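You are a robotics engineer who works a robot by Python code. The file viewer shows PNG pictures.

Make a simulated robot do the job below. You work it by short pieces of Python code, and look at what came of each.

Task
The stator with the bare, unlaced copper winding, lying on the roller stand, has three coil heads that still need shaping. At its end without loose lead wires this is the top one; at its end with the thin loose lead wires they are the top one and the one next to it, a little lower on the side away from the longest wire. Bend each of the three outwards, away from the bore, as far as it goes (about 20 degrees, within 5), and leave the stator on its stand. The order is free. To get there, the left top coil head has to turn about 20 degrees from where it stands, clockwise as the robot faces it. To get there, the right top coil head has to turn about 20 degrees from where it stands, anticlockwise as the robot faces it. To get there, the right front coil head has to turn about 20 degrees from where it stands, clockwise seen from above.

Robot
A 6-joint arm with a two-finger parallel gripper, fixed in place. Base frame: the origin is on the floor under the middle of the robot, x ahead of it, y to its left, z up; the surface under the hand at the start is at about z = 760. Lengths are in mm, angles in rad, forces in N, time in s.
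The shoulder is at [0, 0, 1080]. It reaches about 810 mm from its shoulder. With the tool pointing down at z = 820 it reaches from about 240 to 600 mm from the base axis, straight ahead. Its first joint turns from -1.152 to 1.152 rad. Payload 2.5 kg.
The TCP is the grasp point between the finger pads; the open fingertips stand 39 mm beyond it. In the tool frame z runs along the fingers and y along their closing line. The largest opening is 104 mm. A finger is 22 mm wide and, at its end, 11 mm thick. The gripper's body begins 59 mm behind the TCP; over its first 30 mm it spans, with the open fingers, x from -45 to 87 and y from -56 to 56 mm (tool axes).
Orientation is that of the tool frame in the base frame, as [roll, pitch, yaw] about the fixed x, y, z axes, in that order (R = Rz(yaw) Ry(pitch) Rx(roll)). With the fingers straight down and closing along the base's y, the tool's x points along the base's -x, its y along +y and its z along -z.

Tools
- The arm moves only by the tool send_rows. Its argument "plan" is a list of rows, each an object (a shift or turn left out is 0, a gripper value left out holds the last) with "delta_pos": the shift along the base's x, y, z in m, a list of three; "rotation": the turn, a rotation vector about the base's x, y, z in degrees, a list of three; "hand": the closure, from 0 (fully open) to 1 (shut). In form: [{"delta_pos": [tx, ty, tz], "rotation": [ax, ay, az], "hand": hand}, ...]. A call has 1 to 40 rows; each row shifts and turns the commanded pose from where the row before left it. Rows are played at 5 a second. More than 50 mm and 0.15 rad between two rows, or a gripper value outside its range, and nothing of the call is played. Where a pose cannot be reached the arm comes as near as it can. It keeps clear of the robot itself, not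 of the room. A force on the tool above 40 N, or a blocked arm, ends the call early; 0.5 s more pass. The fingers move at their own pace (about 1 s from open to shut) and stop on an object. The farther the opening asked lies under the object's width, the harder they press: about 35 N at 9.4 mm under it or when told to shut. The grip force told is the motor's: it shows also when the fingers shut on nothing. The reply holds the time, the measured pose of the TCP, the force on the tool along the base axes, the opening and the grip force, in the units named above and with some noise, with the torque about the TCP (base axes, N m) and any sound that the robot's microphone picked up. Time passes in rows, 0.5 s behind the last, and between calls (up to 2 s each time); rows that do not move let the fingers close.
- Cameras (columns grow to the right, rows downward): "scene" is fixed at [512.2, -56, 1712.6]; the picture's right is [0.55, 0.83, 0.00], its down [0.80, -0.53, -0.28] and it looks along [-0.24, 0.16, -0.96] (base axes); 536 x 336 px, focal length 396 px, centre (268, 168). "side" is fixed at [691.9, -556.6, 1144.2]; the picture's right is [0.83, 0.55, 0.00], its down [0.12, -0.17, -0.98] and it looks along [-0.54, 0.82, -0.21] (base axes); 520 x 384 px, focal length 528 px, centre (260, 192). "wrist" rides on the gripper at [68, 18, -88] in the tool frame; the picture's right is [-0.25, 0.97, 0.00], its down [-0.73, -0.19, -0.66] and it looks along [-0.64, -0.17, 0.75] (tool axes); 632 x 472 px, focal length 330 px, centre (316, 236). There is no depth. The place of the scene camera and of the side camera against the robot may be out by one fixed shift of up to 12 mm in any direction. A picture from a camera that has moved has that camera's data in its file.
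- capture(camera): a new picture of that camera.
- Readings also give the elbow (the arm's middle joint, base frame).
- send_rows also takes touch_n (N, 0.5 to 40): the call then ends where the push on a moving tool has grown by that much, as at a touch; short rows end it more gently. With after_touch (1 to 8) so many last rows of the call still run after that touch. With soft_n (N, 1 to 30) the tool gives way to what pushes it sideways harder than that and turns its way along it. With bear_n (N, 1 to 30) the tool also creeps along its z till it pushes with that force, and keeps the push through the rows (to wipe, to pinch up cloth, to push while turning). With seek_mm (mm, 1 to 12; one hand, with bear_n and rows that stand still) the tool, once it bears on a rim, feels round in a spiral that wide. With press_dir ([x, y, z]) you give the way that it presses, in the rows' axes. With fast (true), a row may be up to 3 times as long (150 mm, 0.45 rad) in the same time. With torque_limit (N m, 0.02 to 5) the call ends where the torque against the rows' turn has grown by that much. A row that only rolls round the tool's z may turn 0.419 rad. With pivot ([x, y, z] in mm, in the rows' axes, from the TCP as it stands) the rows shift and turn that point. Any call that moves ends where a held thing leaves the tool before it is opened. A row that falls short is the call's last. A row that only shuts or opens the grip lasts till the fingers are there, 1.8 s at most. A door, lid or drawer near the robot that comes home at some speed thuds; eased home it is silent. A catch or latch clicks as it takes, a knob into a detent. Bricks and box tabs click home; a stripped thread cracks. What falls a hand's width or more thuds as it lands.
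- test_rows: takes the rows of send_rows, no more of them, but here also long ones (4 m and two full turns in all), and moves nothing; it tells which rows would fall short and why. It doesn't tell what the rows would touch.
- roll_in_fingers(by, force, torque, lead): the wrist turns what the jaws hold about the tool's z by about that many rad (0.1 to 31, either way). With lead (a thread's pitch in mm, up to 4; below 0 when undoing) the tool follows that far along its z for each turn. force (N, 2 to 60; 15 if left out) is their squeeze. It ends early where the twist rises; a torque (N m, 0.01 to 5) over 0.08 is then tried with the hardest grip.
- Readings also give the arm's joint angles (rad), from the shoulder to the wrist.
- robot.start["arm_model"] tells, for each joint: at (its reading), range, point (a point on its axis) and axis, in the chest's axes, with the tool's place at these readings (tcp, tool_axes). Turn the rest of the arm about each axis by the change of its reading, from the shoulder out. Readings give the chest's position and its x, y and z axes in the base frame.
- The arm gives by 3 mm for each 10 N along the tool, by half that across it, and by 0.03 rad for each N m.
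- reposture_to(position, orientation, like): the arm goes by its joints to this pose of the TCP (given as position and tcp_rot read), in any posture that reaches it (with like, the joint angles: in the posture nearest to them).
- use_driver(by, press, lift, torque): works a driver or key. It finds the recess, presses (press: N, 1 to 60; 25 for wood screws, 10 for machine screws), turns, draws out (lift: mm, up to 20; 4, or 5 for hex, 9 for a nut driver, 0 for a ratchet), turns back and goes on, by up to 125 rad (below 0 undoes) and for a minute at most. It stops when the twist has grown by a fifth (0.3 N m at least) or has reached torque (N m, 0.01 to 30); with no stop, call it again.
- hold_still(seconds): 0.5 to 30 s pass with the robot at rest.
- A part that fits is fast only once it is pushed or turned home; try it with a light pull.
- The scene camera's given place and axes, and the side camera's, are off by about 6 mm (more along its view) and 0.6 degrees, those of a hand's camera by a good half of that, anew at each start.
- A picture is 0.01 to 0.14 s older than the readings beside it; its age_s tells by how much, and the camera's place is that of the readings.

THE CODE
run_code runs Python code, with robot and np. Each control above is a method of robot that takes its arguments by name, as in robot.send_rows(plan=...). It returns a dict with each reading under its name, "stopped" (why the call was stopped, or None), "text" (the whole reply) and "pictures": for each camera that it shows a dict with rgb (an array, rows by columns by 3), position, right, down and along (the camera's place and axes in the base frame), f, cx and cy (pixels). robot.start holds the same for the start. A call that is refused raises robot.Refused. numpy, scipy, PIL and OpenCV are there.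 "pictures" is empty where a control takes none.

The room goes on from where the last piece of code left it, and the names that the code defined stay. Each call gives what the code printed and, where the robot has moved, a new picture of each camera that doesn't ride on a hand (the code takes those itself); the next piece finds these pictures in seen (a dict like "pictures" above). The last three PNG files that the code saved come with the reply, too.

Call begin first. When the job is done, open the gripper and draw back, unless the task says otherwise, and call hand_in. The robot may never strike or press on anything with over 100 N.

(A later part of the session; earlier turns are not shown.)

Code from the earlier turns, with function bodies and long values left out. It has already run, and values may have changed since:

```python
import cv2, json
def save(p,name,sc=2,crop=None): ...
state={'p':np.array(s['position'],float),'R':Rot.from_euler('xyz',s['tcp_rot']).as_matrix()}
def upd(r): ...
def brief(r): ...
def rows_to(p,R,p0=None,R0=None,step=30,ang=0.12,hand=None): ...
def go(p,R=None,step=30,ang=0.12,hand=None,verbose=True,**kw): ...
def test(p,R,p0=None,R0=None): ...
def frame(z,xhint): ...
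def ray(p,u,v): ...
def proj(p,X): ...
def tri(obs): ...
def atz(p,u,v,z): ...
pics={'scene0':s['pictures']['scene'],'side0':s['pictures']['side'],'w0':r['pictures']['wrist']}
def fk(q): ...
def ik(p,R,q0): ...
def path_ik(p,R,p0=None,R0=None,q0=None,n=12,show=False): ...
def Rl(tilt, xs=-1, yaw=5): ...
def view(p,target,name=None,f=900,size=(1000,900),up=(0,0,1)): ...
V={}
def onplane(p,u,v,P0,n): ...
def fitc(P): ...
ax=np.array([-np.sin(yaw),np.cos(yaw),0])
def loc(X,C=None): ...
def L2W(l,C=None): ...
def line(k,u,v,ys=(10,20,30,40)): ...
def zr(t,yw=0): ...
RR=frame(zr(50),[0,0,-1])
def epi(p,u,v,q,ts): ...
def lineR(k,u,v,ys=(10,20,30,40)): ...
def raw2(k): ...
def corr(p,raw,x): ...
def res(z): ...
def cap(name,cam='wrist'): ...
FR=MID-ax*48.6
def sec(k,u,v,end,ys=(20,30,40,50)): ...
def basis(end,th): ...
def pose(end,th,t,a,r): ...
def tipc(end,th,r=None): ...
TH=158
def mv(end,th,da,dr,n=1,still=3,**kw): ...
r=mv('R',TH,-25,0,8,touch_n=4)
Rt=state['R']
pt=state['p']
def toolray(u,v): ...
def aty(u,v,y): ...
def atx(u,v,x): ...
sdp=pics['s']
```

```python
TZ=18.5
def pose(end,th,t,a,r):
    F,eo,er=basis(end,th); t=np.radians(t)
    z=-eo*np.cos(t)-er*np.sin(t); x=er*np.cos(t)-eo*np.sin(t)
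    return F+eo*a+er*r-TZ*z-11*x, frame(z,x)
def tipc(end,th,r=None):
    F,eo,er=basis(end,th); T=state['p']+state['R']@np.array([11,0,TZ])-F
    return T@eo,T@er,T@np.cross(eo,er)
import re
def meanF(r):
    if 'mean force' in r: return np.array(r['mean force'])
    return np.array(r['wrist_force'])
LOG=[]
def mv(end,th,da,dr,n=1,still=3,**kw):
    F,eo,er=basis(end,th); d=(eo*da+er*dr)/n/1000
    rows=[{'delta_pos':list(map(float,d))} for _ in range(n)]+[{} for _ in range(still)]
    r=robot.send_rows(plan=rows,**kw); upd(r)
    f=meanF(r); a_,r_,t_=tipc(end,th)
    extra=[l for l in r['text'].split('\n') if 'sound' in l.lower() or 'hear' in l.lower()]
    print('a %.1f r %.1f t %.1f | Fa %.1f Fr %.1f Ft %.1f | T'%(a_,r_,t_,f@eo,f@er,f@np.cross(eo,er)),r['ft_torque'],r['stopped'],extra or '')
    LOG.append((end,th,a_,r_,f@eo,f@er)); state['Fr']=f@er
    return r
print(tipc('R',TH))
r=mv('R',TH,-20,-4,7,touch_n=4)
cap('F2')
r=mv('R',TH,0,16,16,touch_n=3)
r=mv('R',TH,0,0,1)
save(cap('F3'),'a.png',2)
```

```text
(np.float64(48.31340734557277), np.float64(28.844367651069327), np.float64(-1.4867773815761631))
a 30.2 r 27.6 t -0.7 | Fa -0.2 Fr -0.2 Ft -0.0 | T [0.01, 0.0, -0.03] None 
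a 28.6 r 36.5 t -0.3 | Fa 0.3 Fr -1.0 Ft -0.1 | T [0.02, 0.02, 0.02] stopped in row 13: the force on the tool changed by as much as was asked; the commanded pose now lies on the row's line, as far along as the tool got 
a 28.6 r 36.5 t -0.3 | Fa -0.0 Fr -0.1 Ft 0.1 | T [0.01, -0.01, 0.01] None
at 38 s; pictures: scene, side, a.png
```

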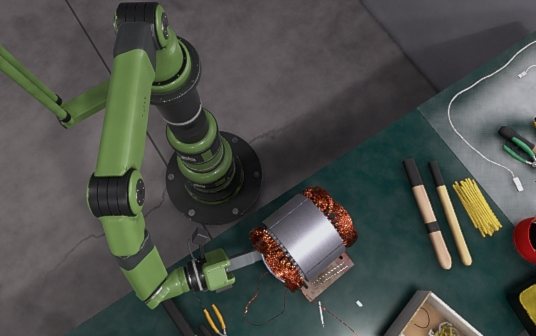

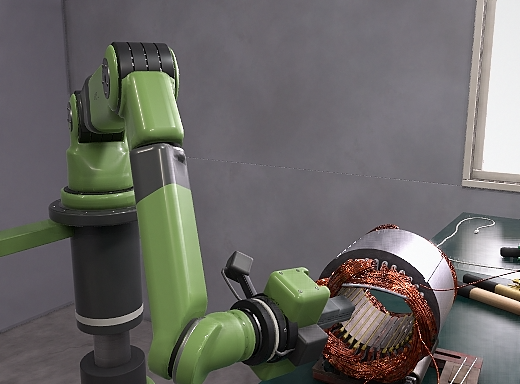

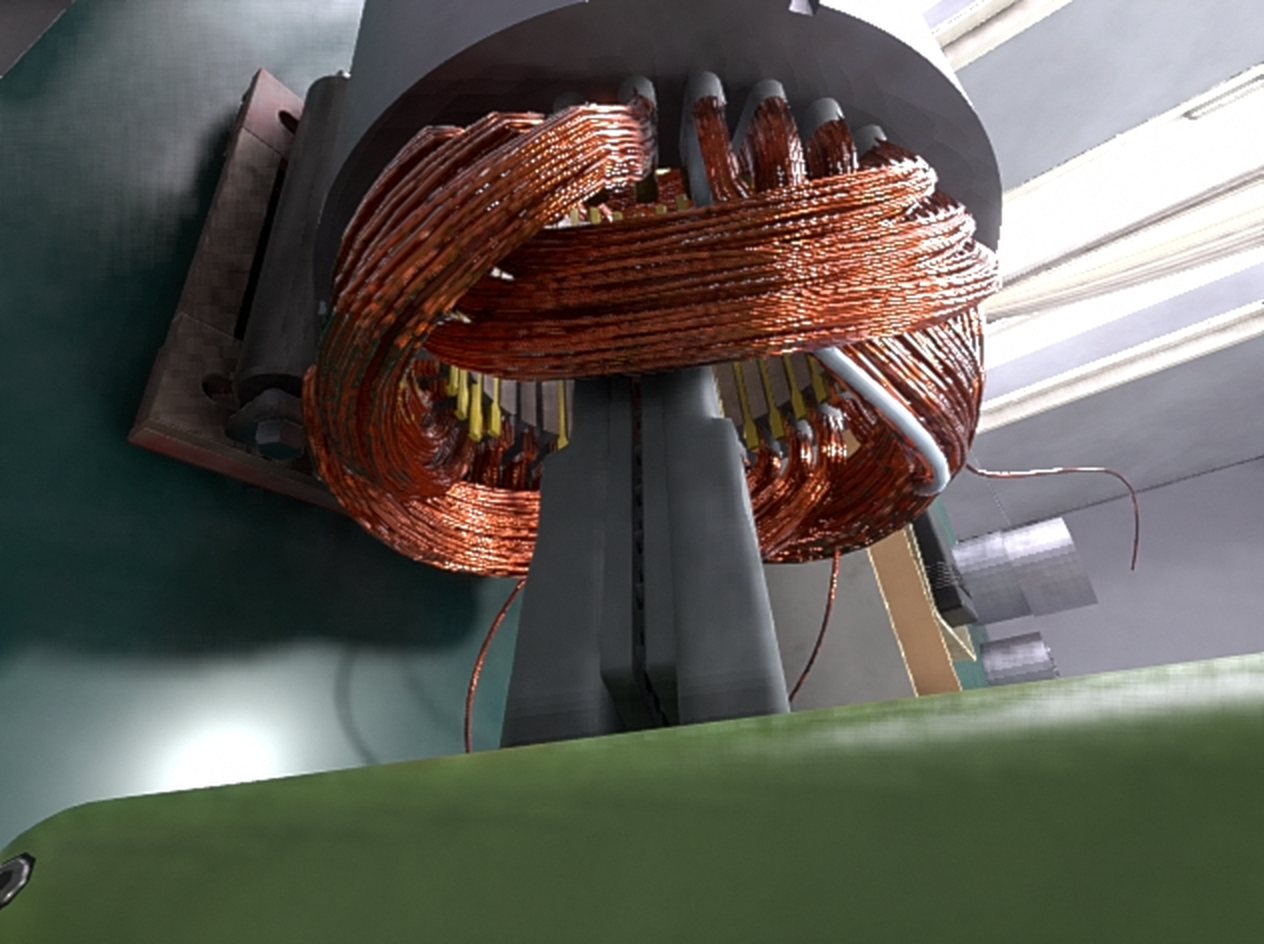

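```python
for i in range(6):
    r=mv('R',TH,0,1.5,1)
    if r['stopped'] or abs(state['Fr'])>22: break
save(cap('F4'),'a.png',2)
```

```text
a 29.7 r 37.5 t -0.6 | Fa -0.4 Fr -2.9 Ft 0.8 | T [0.01, -0.01, -0.04] None 
a 29.7 r 37.5 t -0.5 | Fa 2.8 Fr -9.6 Ft -3.5 | T [-0.05, -0.03, -0.12] None 
a 29.7 r 37.6 t -0.6 | Fa 1.4 Fr -11.8 Ft -4.2 | T [-0.06, -0.02, -0.13] None 
a 29.4 r 38.9 t -2.2 | Fa 1.8 Fr -14.8 Ft -4.3 | T [-0.1, -0.04, -0.19] None 
a 29.9 r 39.9 t -2.3 | Fa 4.1 Fr -14.6 Ft -5.0 | T [-0.04, -0.07, -0.14] None 
a 29.8 r 40.4 t -2.4 | Fa 3.2 Fr -17.7 Ft 0.2 | T [-0.09, -0.05, -0.16] None
at 44 s; pictures: scene, side, a.png
```

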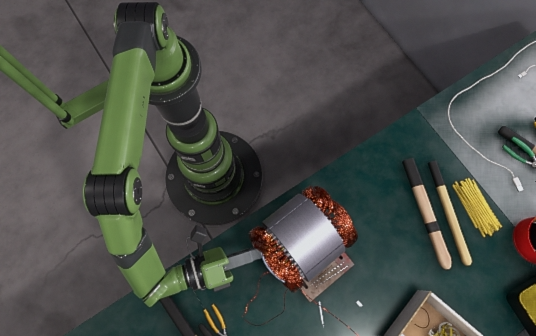

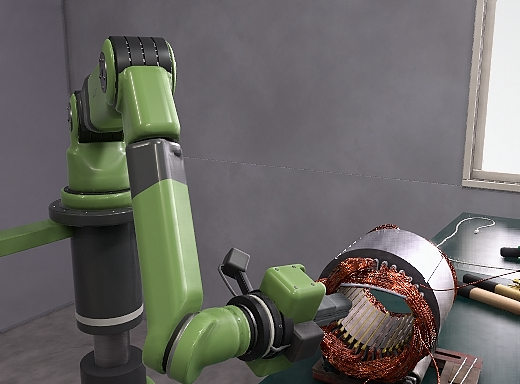

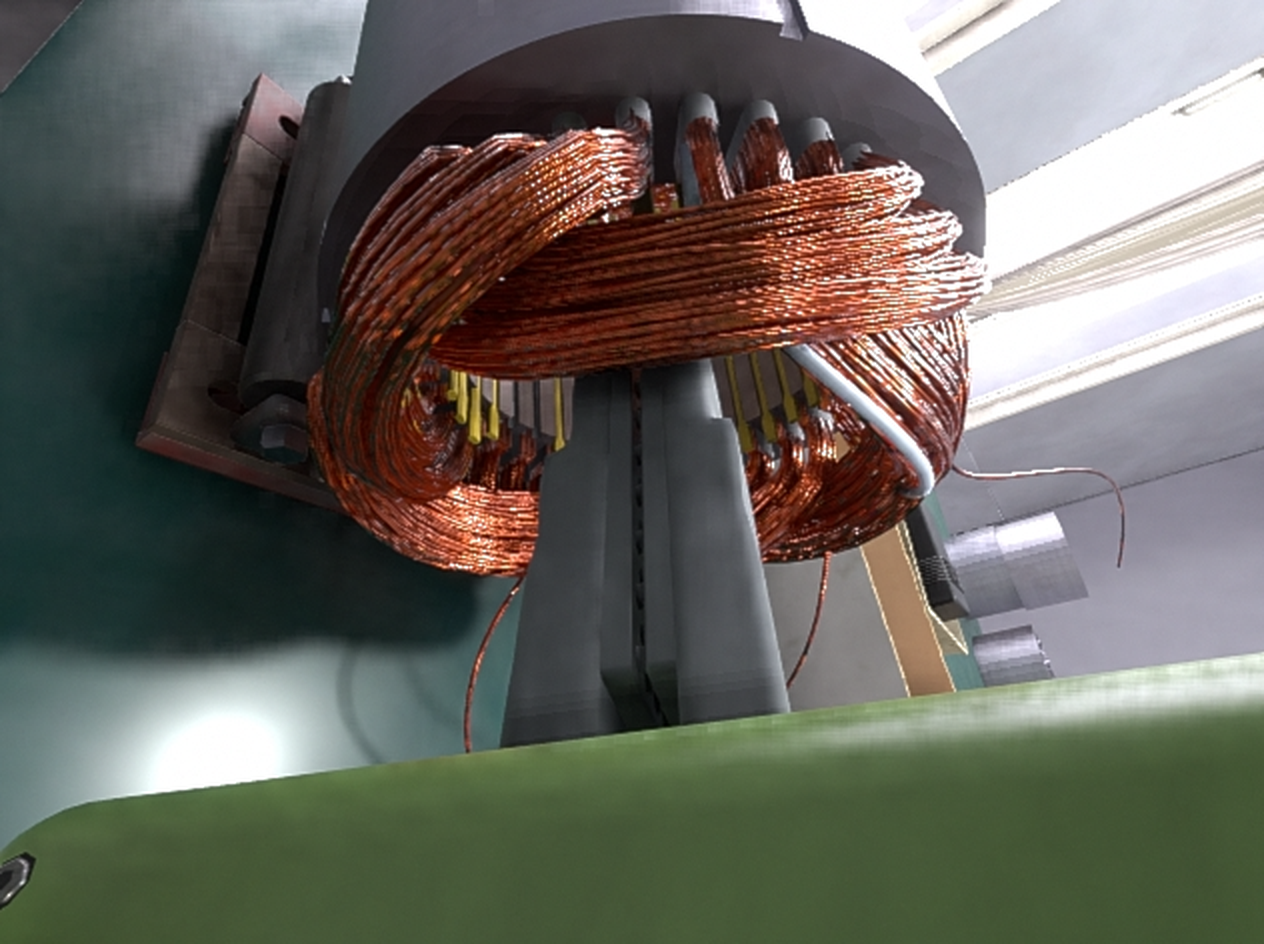

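```python
def shift(p,ref,box):
    x0,y0,x1,y1=box
    A=cv2.cvtColor(ref['rgb'],cv2.COLOR_RGB2GRAY)[y0:y1,x0:x1].astype(np.float32); B=cv2.cvtColor(p['rgb'],cv2.COLOR_RGB2GRAY)[y0:y1,x0:x1].astype(np.float32)
    W=np.eye(2,3,dtype=np.float32)
    try:
        c,W=cv2.findTransformECC(A,B,W,cv2.MOTION_TRANSLATION,(3,50,1e-5),None,3)
        return np.round(W[:,2].astype(float),2).tolist(),round(c,3)
    except Exception as e: return None
def core():
    return shift(cap('s','side'),pics['side0'],(395,232,452,272))
print(core())
for i in range(7):
    r=mv('R',TH,0,1.5,1); print('      core',core())
    if r['stopped'] or abs(state['Fr'])>27: break
save(cap('F5'),'a.png',2)
```

```text
([0.05, 0.15], 0.982)
a 29.2 r 42.0 t -1.9 | Fa 4.4 Fr -17.9 Ft -0.7 | T [-0.09, -0.06, -0.18] None 
      core ([-0.04, 0.1], 0.981)
a 28.9 r 42.4 t -2.5 | Fa 2.5 Fr -18.2 Ft -1.2 | T [-0.09, -0.07, -0.19] None 
      core ([-0.13, -0.03], 0.996)
a 29.8 r 44.5 t -2.6 | Fa 1.9 Fr -18.1 Ft -1.2 | T [-0.07, -0.06, -0.18] None 
      core ([-0.11, -0.04], 0.995)
a 28.2 r 45.8 t -3.0 | Fa 1.0 Fr -18.6 Ft -3.0 | T [-0.05, -0.06, -0.21] None 
      core ([-0.08, 0.02], 0.998)
a 30.6 r 48.6 t -2.5 | Fa 0.8 Fr -17.9 Ft -4.3 | T [-0.07, -0.03, -0.26] None 
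      core ([-0.18, -0.03], 0.995)
a 30.4 r 49.6 t -4.1 | Fa 1.3 Fr -18.9 Ft -3.8 | T [-0.06, -0.04, -0.24] None 
      core ([-0.08, 0.02], 0.997)
a 28.6 r 50.4 t -3.3 | Fa 0.8 Fr -19.7 Ft -4.5 | T [-0.06, -0.03, -0.26] None 
      core ([-0.43, -0.07], 0.984)
at 50 s; pictures: scene, side, a.png
```

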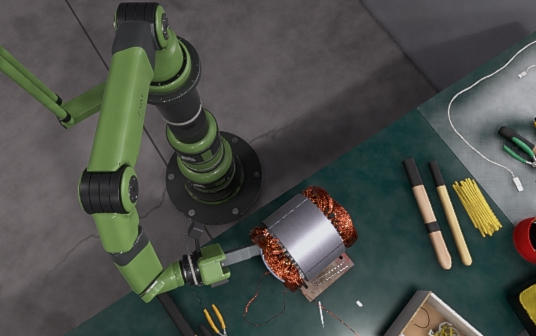

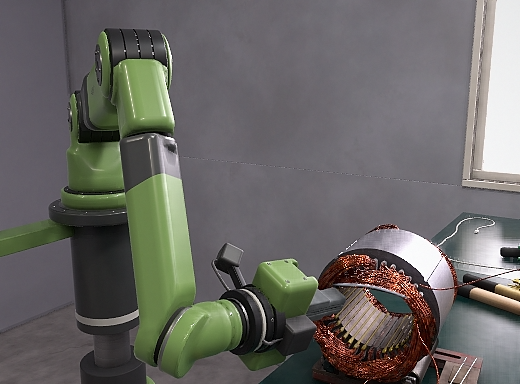

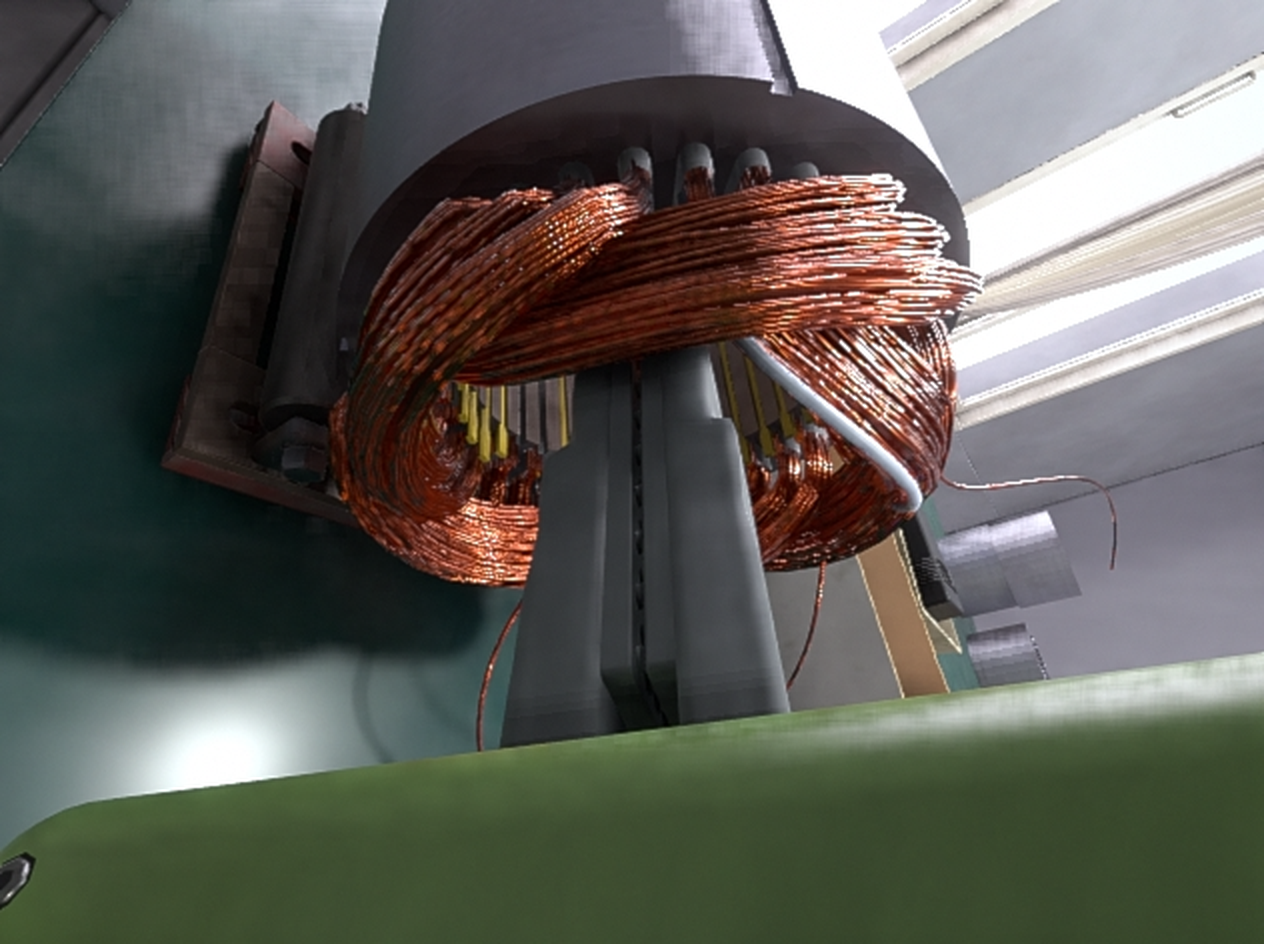

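```python
for i in range(8):
    r=mv('R',TH,0,1.0,1); c=core(); print('      core',c)
    if r['stopped'] or abs(state['Fr'])>26 or c is None or np.hypot(*c[0])>1.3: break
save(cap('F6'),'a.png',2)
save(pics['s'],'b.png',4,(270,200,520,384))
```

```text
a 28.5 r 50.4 t -3.3 | Fa 1.2 Fr -24.8 Ft -2.1 | T [-0.08, -0.1, -0.28] None 
      core ([-0.45, -0.18], 0.982)
a 29.0 r 52.4 t -3.8 | Fa 1.1 Fr -26.2 Ft -1.5 | T [-0.13, -0.13, -0.28] None 
      core ([-0.41, -0.35], 0.978)
at 52 s; pictures: scene, side, a.png, b.png
```

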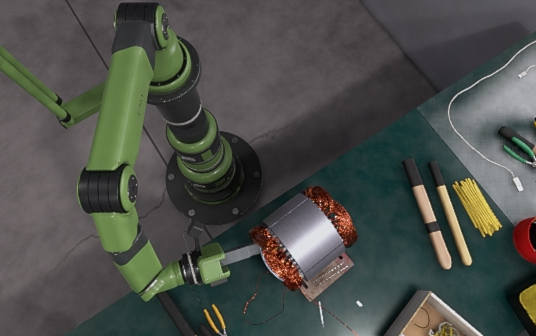

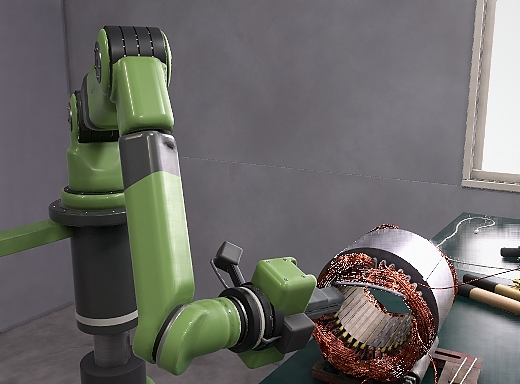

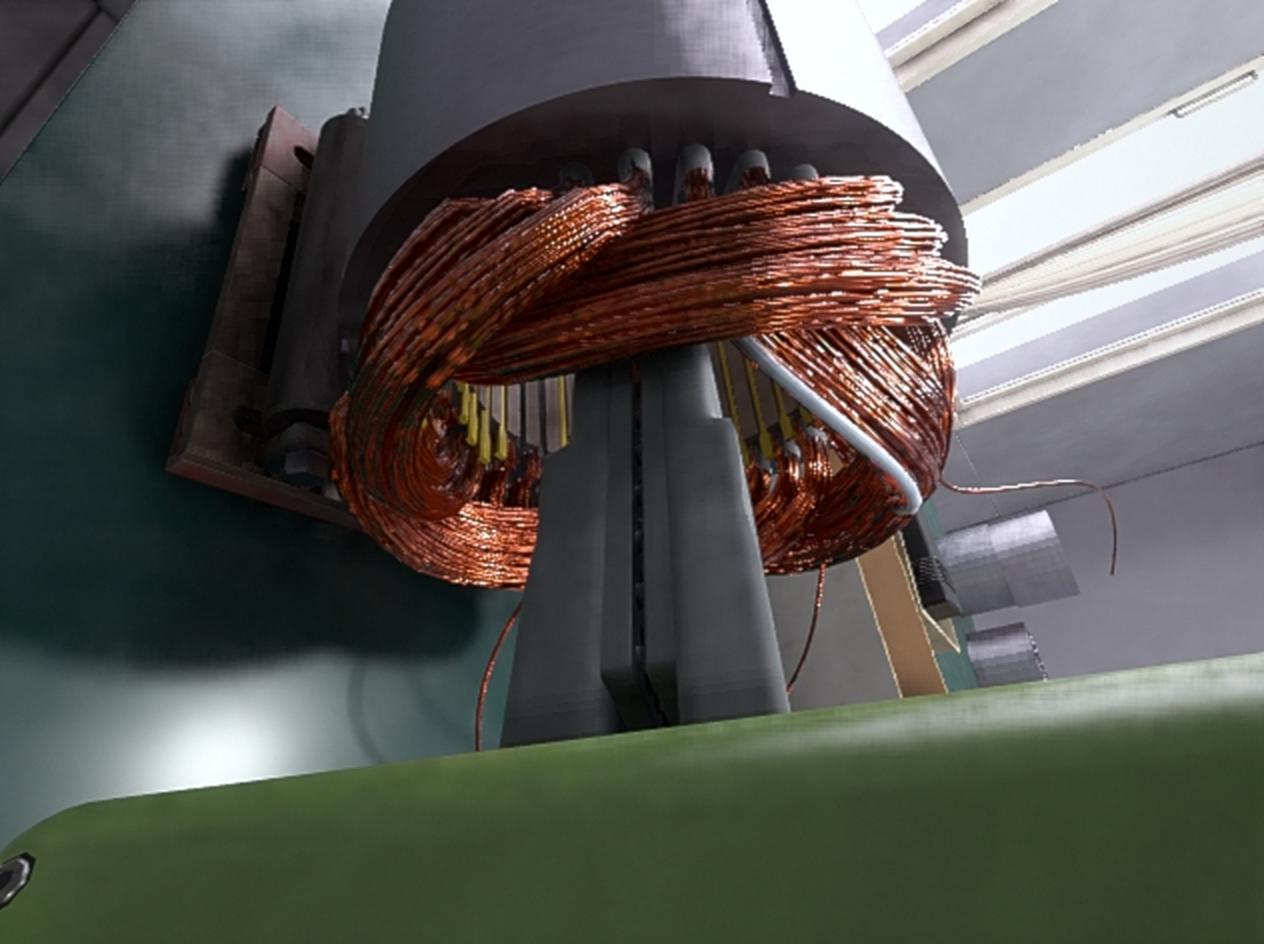

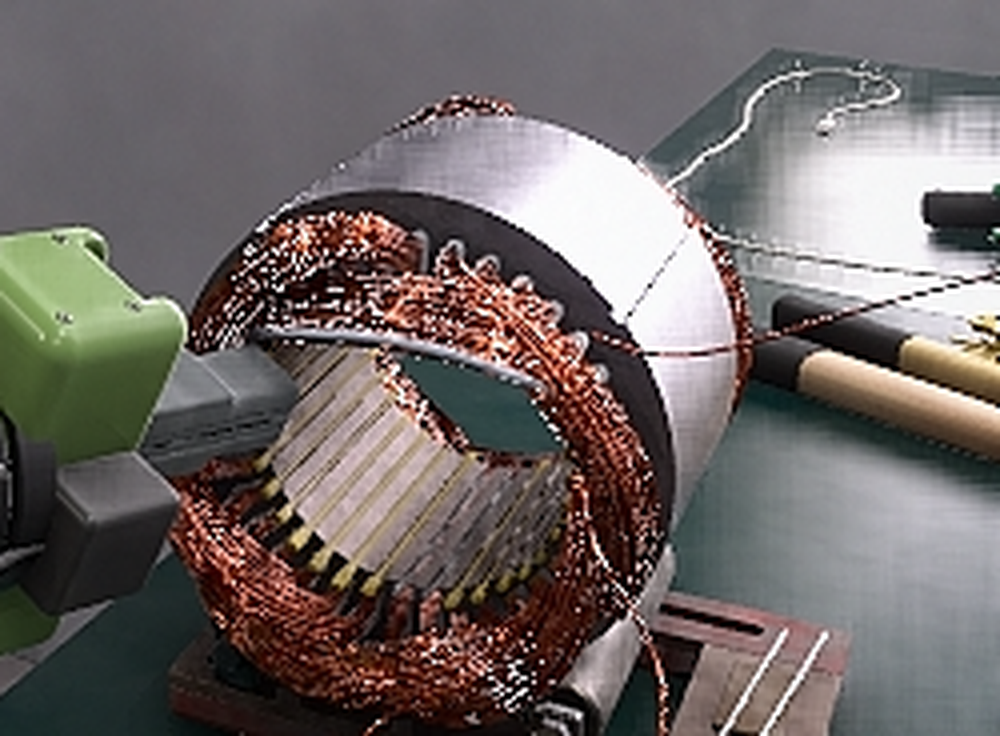

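```python
for i in range(5):
    r=mv('R',TH,0,-1.5,2,still=3); print('      core',core())
a_,r_,t_=tipc('R',TH)
r=mv('R',TH,0,27.6-r_,6)
print(core())
save(cap('F7'),'a.png',2); save(pics['F2'],'b.png',2)
```

```text
a 29.2 r 52.4 t -3.6 | Fa 0.5 Fr -16.6 Ft -3.4 | T [-0.01, -0.03, -0.2] None 
      core ([-0.48, -0.36], 0.976)
a 29.4 r 52.3 t -3.3 | Fa 1.8 Fr -11.4 Ft -2.8 | T [-0.02, -0.02, -0.18] None 
      core ([-0.6, -0.38], 0.98)
a 30.5 r 51.9 t -3.2 | Fa 2.8 Fr -5.9 Ft -2.1 | T [-0.01, -0.01, -0.1] None 
      core ([-0.6, -0.31], 0.984)
a 29.9 r 50.9 t -2.3 | Fa 3.9 Fr -5.1 Ft -1.0 | T [-0.03, -0.05, -0.07] None 
      core ([-0.34, -0.05], 0.989)
a 29.5 r 50.2 t -2.1 | Fa 3.0 Fr -3.9 Ft -1.1 | T [-0.01, -0.01, -0.05] None 
      core ([-0.24, 0.06], 0.99)
a 27.5 r 26.5 t -1.8 | Fa 0.2 Fr 0.1 Ft 0.1 | T [0.0, 0.0, 0.01] None 
([-0.27, 0.03], 0.99)
at 59 s; pictures: scene, side, a.png, b.png
```

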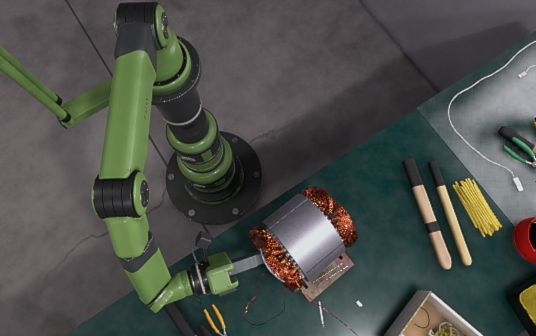

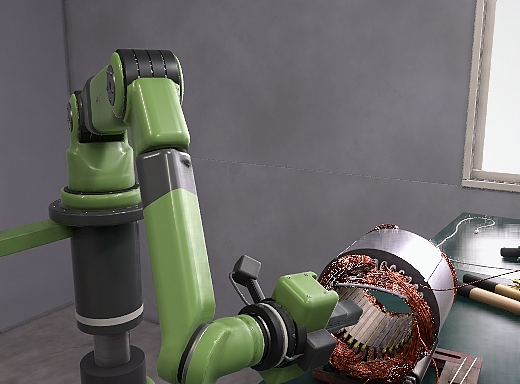

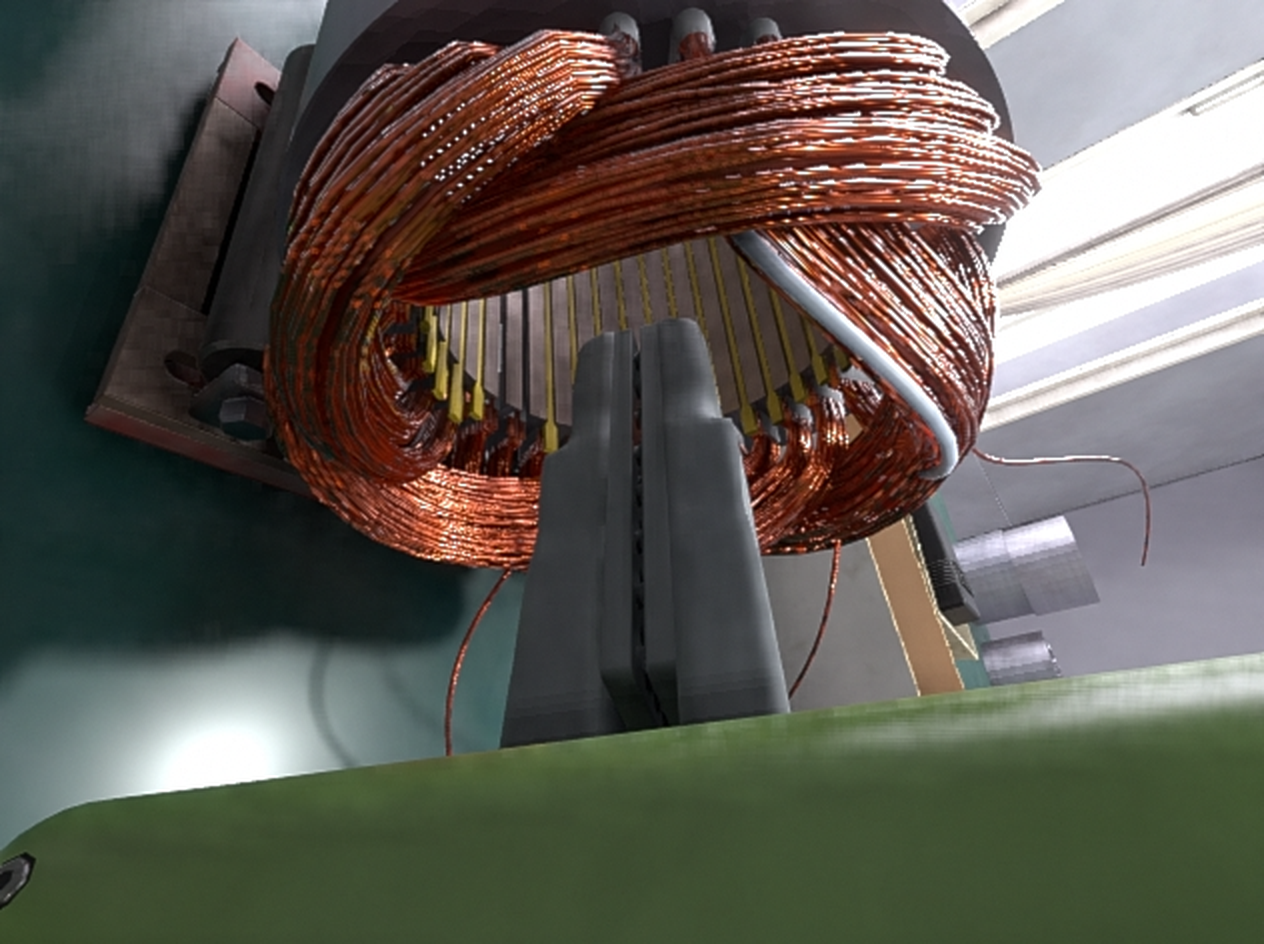

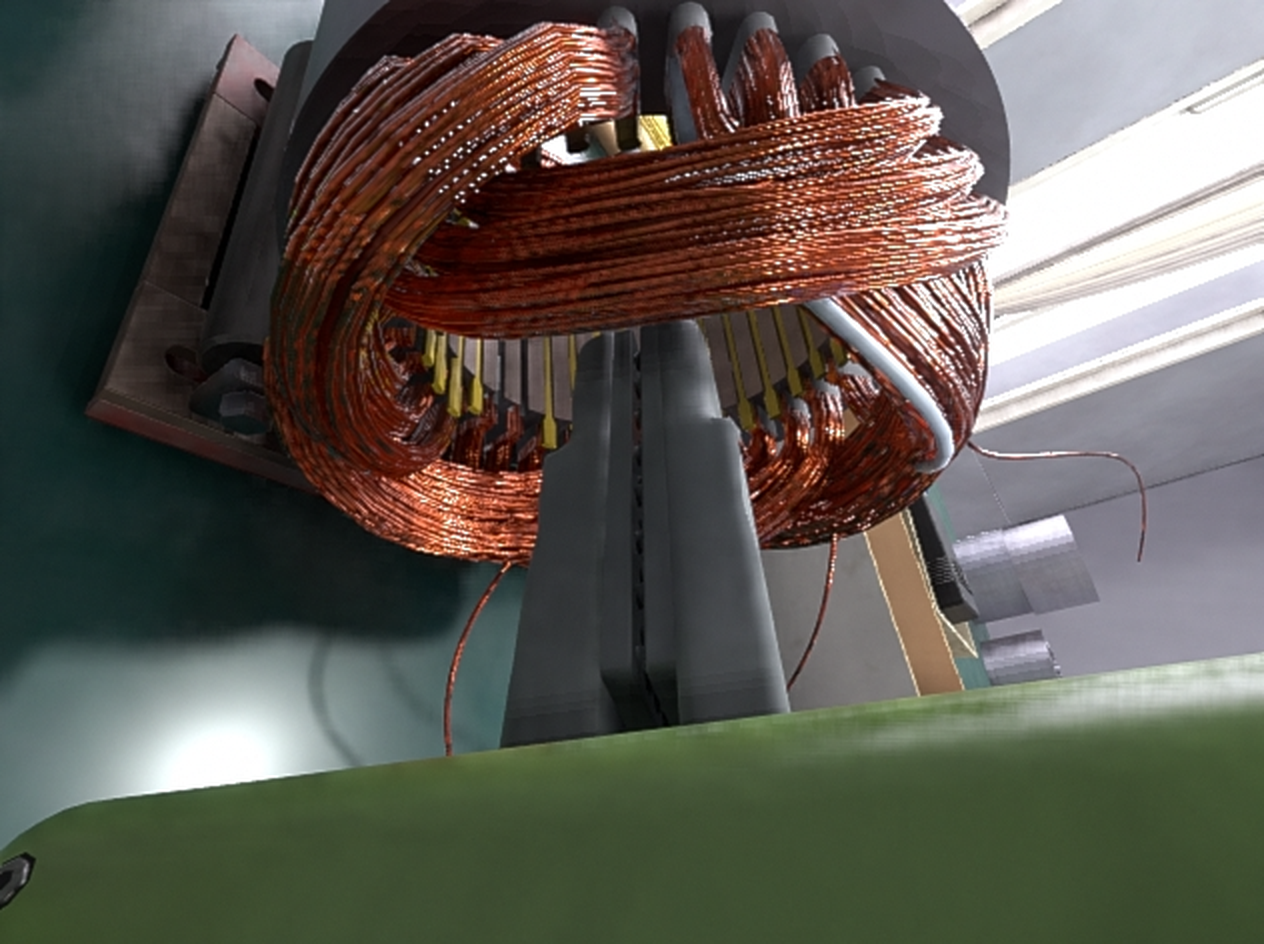

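```python
r=mv('R',TH,45,0,6,touch_n=5)
TH=90
pA,RA=pose('R',TH,20,72,26)
test(pA,RA)
go(pA,RA,step=15)
print(tipc('R',TH))
cap('T0')
a_,r_,t_=tipc('R',TH)
r=mv('R',TH,32-a_,27-r_,12,touch_n=4)
save(cap('T2'),'a.png',2)
```

```text
a 73.9 r 26.9 t -2.1 | Fa 0.1 Fr -0.0 Ft -0.2 | T [0.0, 0.0, -0.01] None 
every row is in reach
t 64.2 pos [476.7, -80.2, 884.3] rot [-3.117, -1.225, 1.63] F [-0.5, 0.6, 0.5] T [0.02, -0.01, 0.01] w 0.0 ff 34.2 stop None
   q [0.511, 1.452, 0.0, 0.749, 0.11, 2.262, -0.049] elbow [289.7, -162.4, 1090.0]
(np.float64(69.41153061494153), np.float64(24.080259819926596), np.float64(1.4789106441038513))
a 34.4 r 28.1 t 2.8 | Fa 0.1 Fr -0.1 Ft -0.0 | T [-0.03, -0.01, 0.0] None
at 67 s; pictures: scene, side, a.png
```

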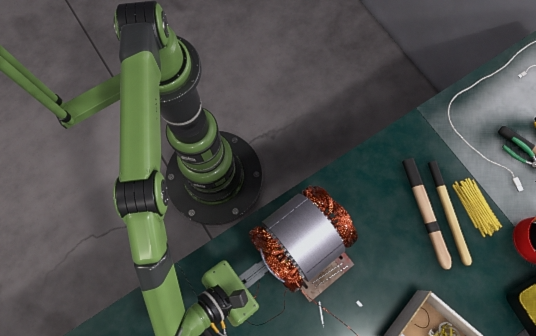

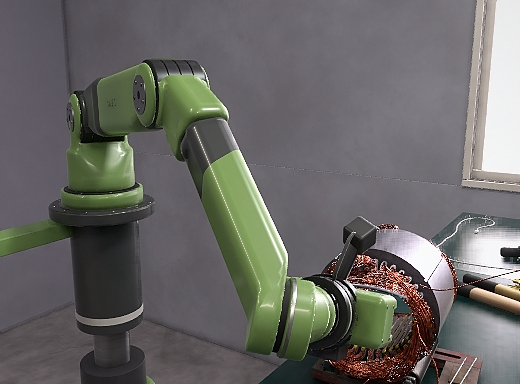

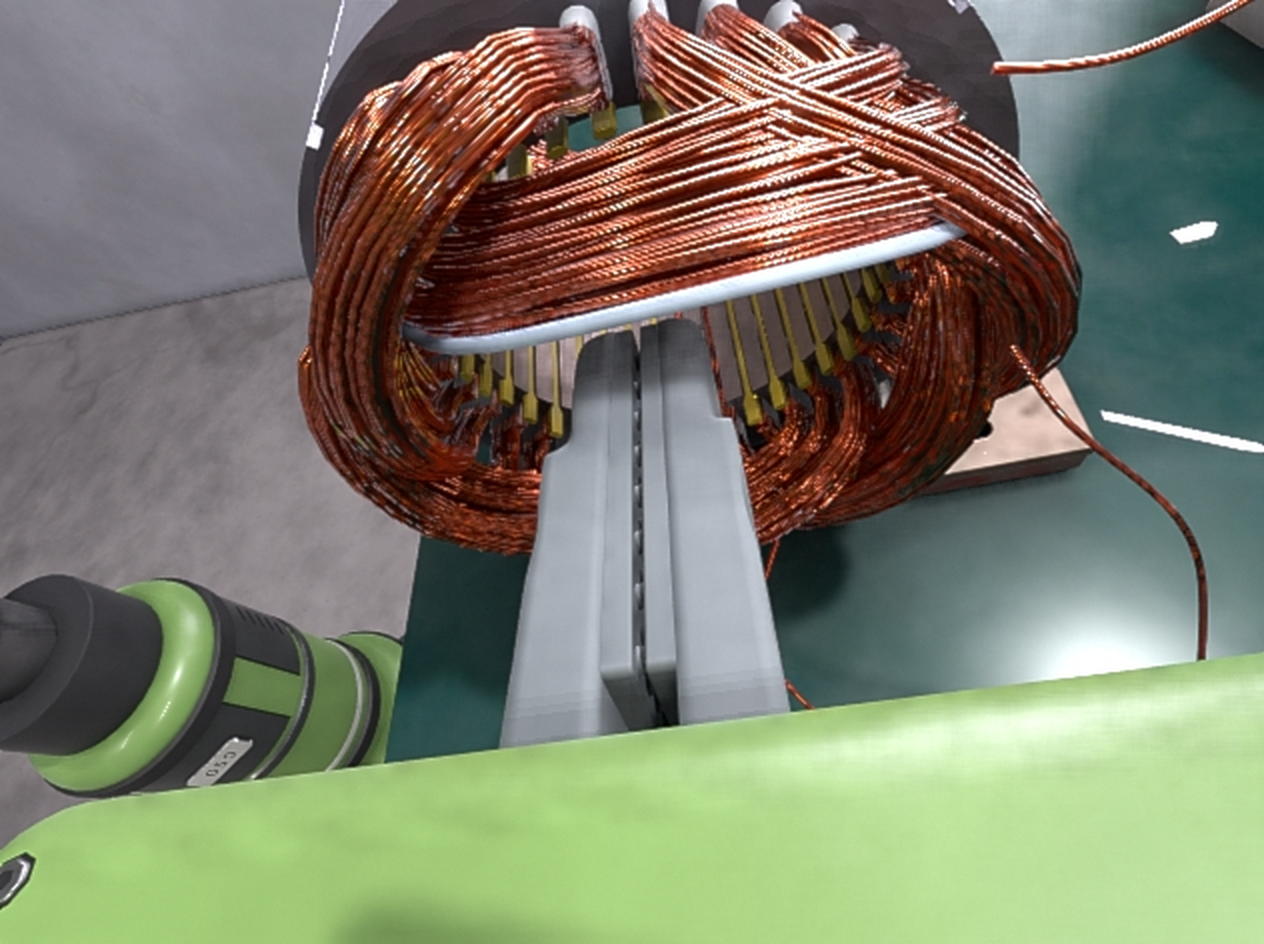

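```python
r=mv('R',TH,-5,0,3,touch_n=4)
cap('T3')
r=mv('R',TH,0,16,16,touch_n=3)
cap('T4'); print(core())
for i in range(9):
    r=mv('R',TH,0,1.5,1); c=core(); print('      core',c)
    if r['stopped'] or abs(state['Fr'])>24 or c is None or np.hypot(*c[0])>1.3: break
save(cap('T5'),'a.png',2)
```

```text
a 28.9 r 28.5 t 0.7 | Fa 0.2 Fr -0.1 Ft -0.0 | T [-0.02, 0.0, 0.02] None 
a 29.5 r 37.7 t 2.0 | Fa 0.4 Fr -0.4 Ft 0.0 | T [-0.01, -0.01, -0.01] stopped in row 12: the force on the tool changed by as much as was asked; the commanded pose now lies on the row's line, as far along as the tool got 
([-0.27, 0.04], 0.988)
a 28.4 r 37.0 t 1.5 | Fa 0.1 Fr -3.0 Ft 0.5 | T [-0.05, -0.03, -0.01] None 
      core ([-0.09, 0.15], 0.981)
a 28.4 r 37.1 t 1.5 | Fa 0.5 Fr -7.8 Ft -1.4 | T [-0.05, -0.06, 0.02] None 
      core ([-0.27, 0.0], 0.989)
a 28.4 r 37.1 t 1.4 | Fa 0.9 Fr -14.6 Ft -2.6 | T [-0.1, -0.03, -0.02] None 
      core ([-0.41, 0.01], 0.983)
a 29.0 r 38.0 t 2.1 | Fa 1.7 Fr -16.7 Ft -3.9 | T [-0.11, -0.05, -0.01] None 
      core ([-0.27, 0.07], 0.987)
a 27.9 r 39.5 t 2.9 | Fa 3.1 Fr -17.3 Ft -6.7 | T [-0.13, -0.01, -0.07] None 
      core ([-0.24, 0.01], 0.991)
a 29.5 r 41.9 t 2.0 | Fa 2.4 Fr -17.2 Ft -6.4 | T [-0.16, -0.04, -0.08] None 
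      core ([-0.05, 0.1], 0.98)
a 28.9 r 42.0 t 2.5 | Fa 2.2 Fr -17.2 Ft -6.4 | T [-0.15, -0.04, -0.02] None 
      core ([-0.1, 0.02], 0.978)
a 28.8 r 42.4 t 2.2 | Fa 2.2 Fr -17.0 Ft -4.2 | T [-0.19, -0.11, -0.02] None 
      core ([-0.42, -0.05], 0.98)
a 28.9 r 44.8 t 2.9 | Fa 1.2 Fr -17.3 Ft -3.0 | T [-0.16, -0.09, -0.03] None 
      core ([-0.46, -0.04], 0.978)
at 80 s; pictures: scene, side, a.png
```

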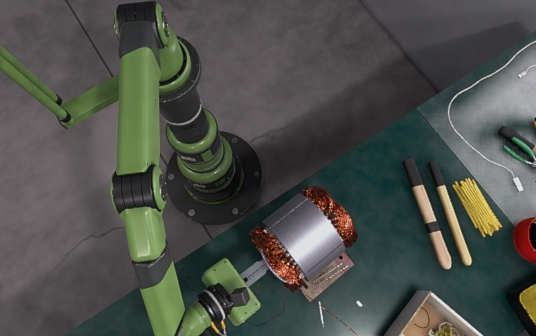

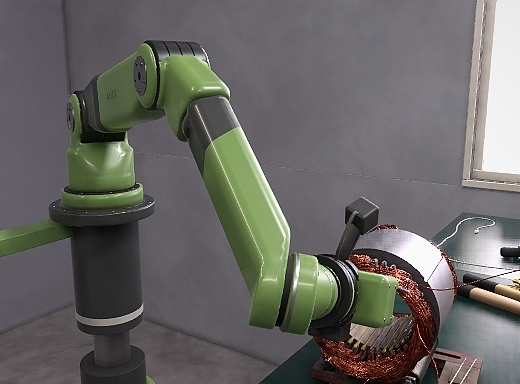

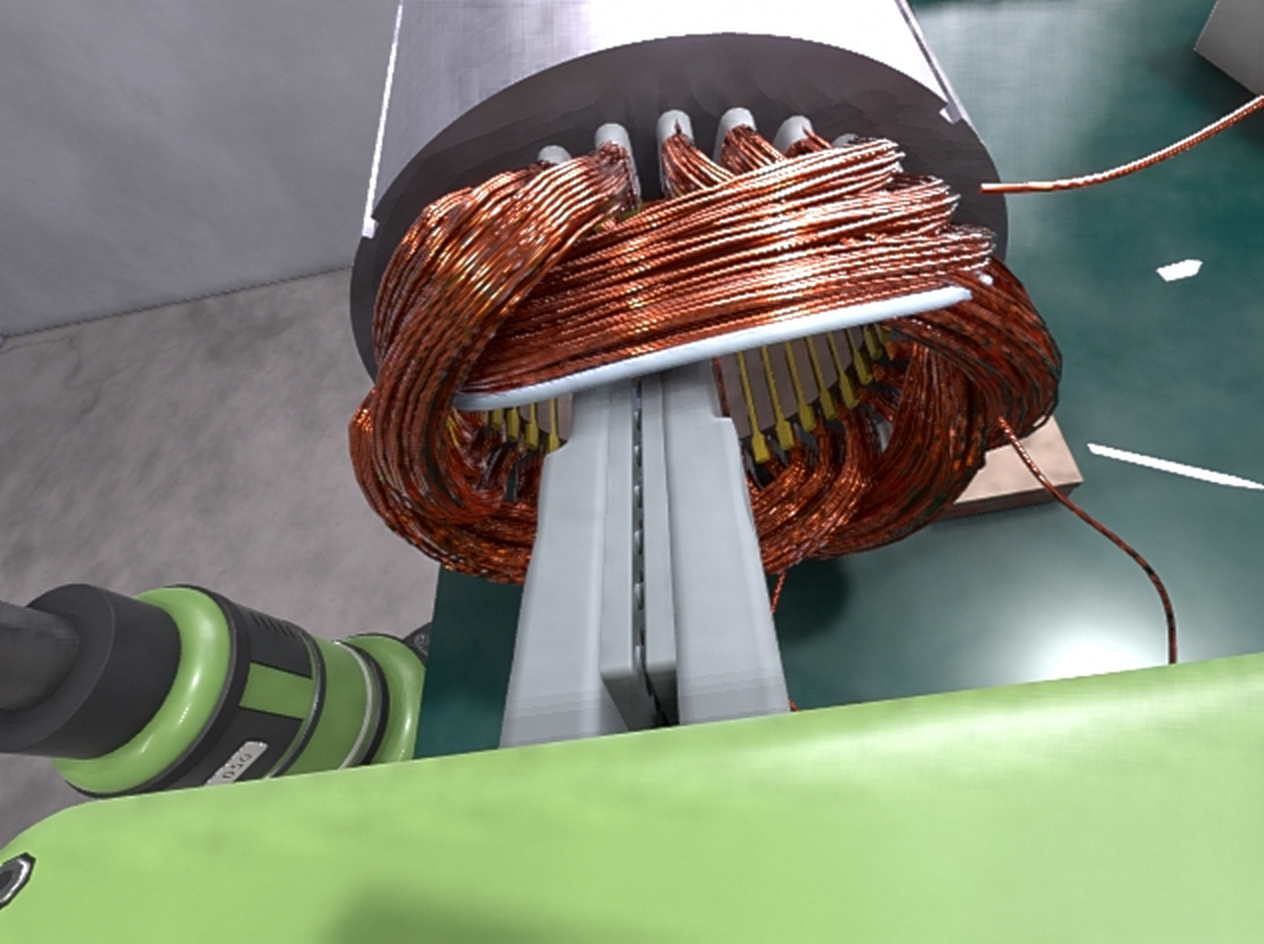

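```python
for i in range(12):
    r=mv('R',TH,0,1.2,1); c=core(); print('      core',c); cap('T6_%d'%i)
    if r['stopped'] or abs(state['Fr'])>25 or c is None or np.hypot(*c[0])>1.2: break
save(cap('T6'),'a.png',2)
save(pics['s'],'b.png',4,(270,200,520,384))
```

```text
a 28.6 r 45.4 t 3.4 | Fa 3.6 Fr -17.4 Ft -4.4 | T [-0.15, -0.06, -0.01] None 
      core ([-0.15, -0.0], 0.987)
a 29.6 r 48.5 t 3.3 | Fa 2.9 Fr -17.7 Ft -5.9 | T [-0.2, -0.04, -0.05] None 
      core ([-0.31, -0.06], 0.974)
a 29.6 r 48.6 t 3.3 | Fa 2.3 Fr -17.8 Ft -6.0 | T [-0.2, -0.04, -0.02] None 
      core ([-0.02, -0.02], 0.97)
a 28.1 r 49.2 t 2.8 | Fa 1.4 Fr -18.1 Ft -3.9 | T [-0.23, -0.08, -0.02] None 
      core ([-0.43, -0.09], 0.971)
a 27.5 r 51.3 t 3.3 | Fa 1.4 Fr -18.2 Ft -4.2 | T [-0.24, -0.07, 0.0] None 
      core ([-0.55, -0.32], 0.961)
a 27.5 r 51.2 t 3.3 | Fa 1.4 Fr -21.4 Ft -4.8 | T [-0.25, -0.1, -0.03] None 
      core ([-0.55, -0.3], 0.962)
a 27.6 r 51.4 t 3.1 | Fa 0.7 Fr -24.3 Ft -2.8 | T [-0.33, -0.13, -0.02] None 
      core ([-0.14, -0.14], 0.948)
a 27.6 r 51.8 t 1.4 | Fa 2.5 Fr -30.2 Ft -1.3 | T [-0.38, -0.17, 0.01] None 
      core ([-0.5, -0.43], 0.957)
at 87 s; pictures: scene, side, a.png, b.png
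```

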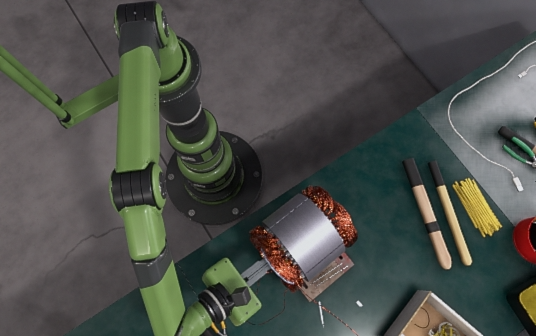

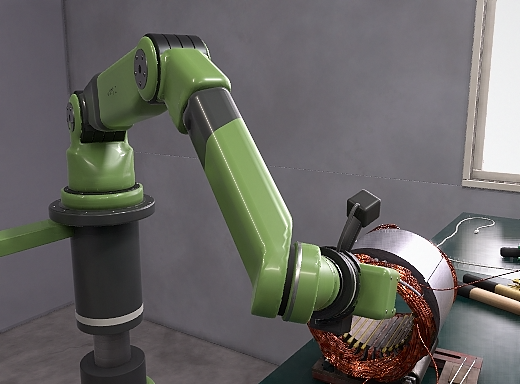

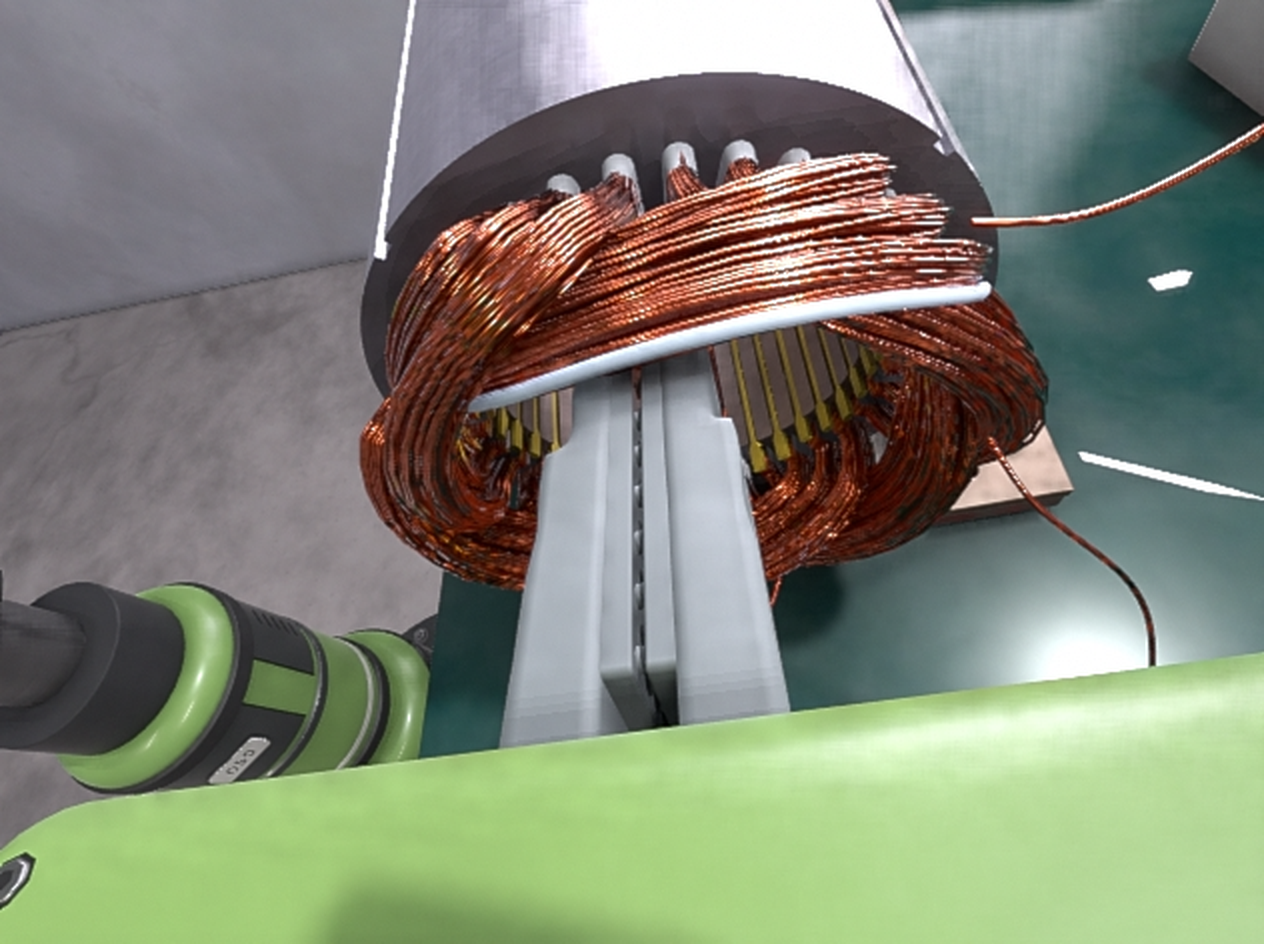

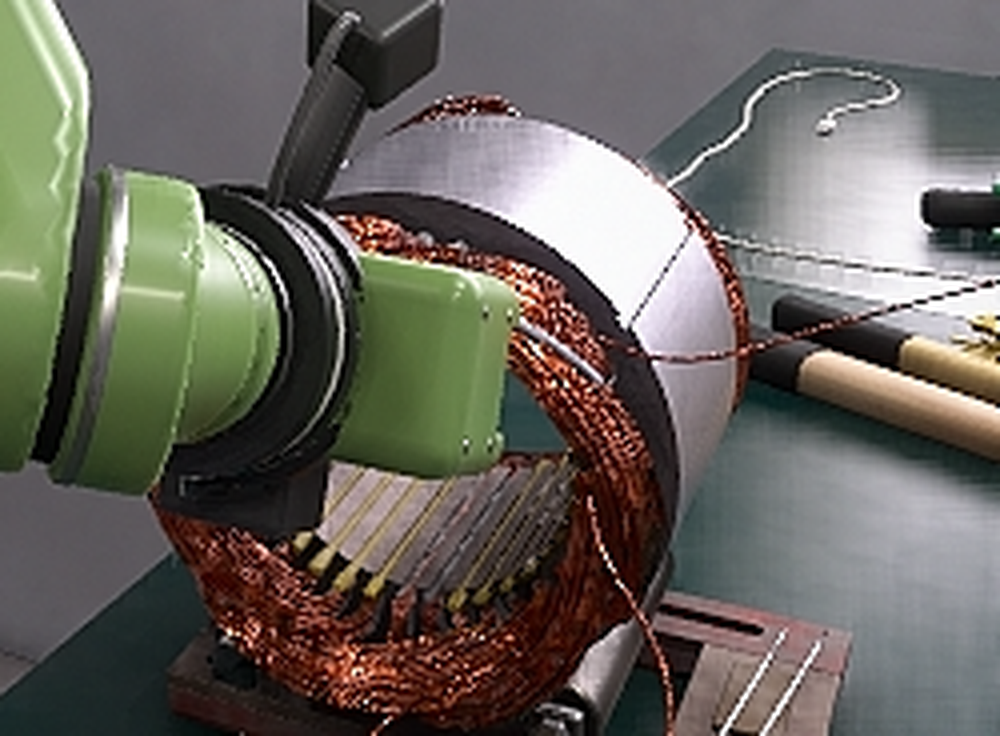

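```python
r=mv('R',TH,0,-10,10); print(core())
a_,r_,t_=tipc('R',TH)
r=mv('R',TH,0,28.5-r_,5)
cap('T7')
r=mv('R',TH,50,0,6,touch_n=5)
go(state['p']+[0,-25,70],step=20)
# roll back the way it came (camera over the robot side)
pm,Rm=pose('R',180,35,100,0)
go([474,-125,960],Rm)
test([474,-125,960],RR)
go([474,-125,960],RR)
r=robot.send_rows(plan=[{'hand':0.0}]); upd(r)
go([486.4,-120,928.6],RR)
cap('R3b'); V['R3b']=view(pics['R3b'],[478,-15,880],'a.png')
go([472.8,-127.7,871.7],RR)
cap('R4b'); V['R4b']=view(pics['R4b'],[478,-15,870],'b.png')
```

```text
a 29.0 r 50.3 t 1.8 | Fa 3.0 Fr -5.4 Ft -2.4 | T [-0.07, 0.0, -0.01] None 
([-0.33, -0.12], 0.967)
a 30.2 r 28.6 t 3.7 | Fa 0.2 Fr -0.3 Ft -0.0 | T [-0.01, -0.01, 0.02] None 
a 78.8 r 28.1 t 2.6 | Fa 0.2 Fr -0.3 Ft -0.0 | T [-0.02, -0.01, -0.01] None 
t 95.4 pos [477.5, -115.6, 959.7] rot [-3.127, -1.225, 1.64] F [0.5, -0.8, 0.3] T [-0.04, -0.01, -0.01] w 0.0 ff 35.1 stop None
   q [0.562, 1.358, 0.0, 0.66, -0.07, 2.529, -0.119] elbow [279.5, -175.5, 1122.4]
t 98.7 pos [473.1, -124.6, 958.3] rot [1.569, 0.009, 2.612] F [0.6, -0.4, -0.9] T [0.0, -0.02, -0.03] w 0.0 ff 34.0 stop None
   q [0.693, 1.194, 0.0, 1.417, 0.752, 2.032, -1.735] elbow [243.6, -199.5, 1178.4]
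every row is in reach
t 102.6 pos [475.0, -124.1, 959.4] rot [3.138, 0.694, -1.498] F [0.0, 0.2, -0.3] T [0.01, -0.01, 0.04] w 0.0 ff 34.1 stop None
   q [0.485, 1.044, 0.0, 1.016, -0.007, 1.834, -2.871] elbow [263.8, -138.0, 1221.7]
t 104.8 pos [487.9, -120.1, 929.6] rot [3.137, 0.696, -1.497] F [0.0, 0.0, -0.5] T [-0.01, 0.0, 0.0] w 103.9 ff 0.2 stop None
   q [0.471, 1.129, 0.0, 0.948, 0.014, 1.805, -2.857] elbow [276.3, -139.8, 1193.6]
t 105.8 pos [471.8, -127.5, 871.9] rot [-3.139, 0.703, -1.482] F [0.0, 0.8, -0.2] T [0.02, -0.06, -0.02] w 103.9 ff 0.1 stop None
   q [0.497, 1.206, 0.0, 1.012, 0.077, 1.669, -2.906] elbow [281.2, -153.2, 1168.3]
at 106 s; pictures: scene, side, a.png, b.png
```

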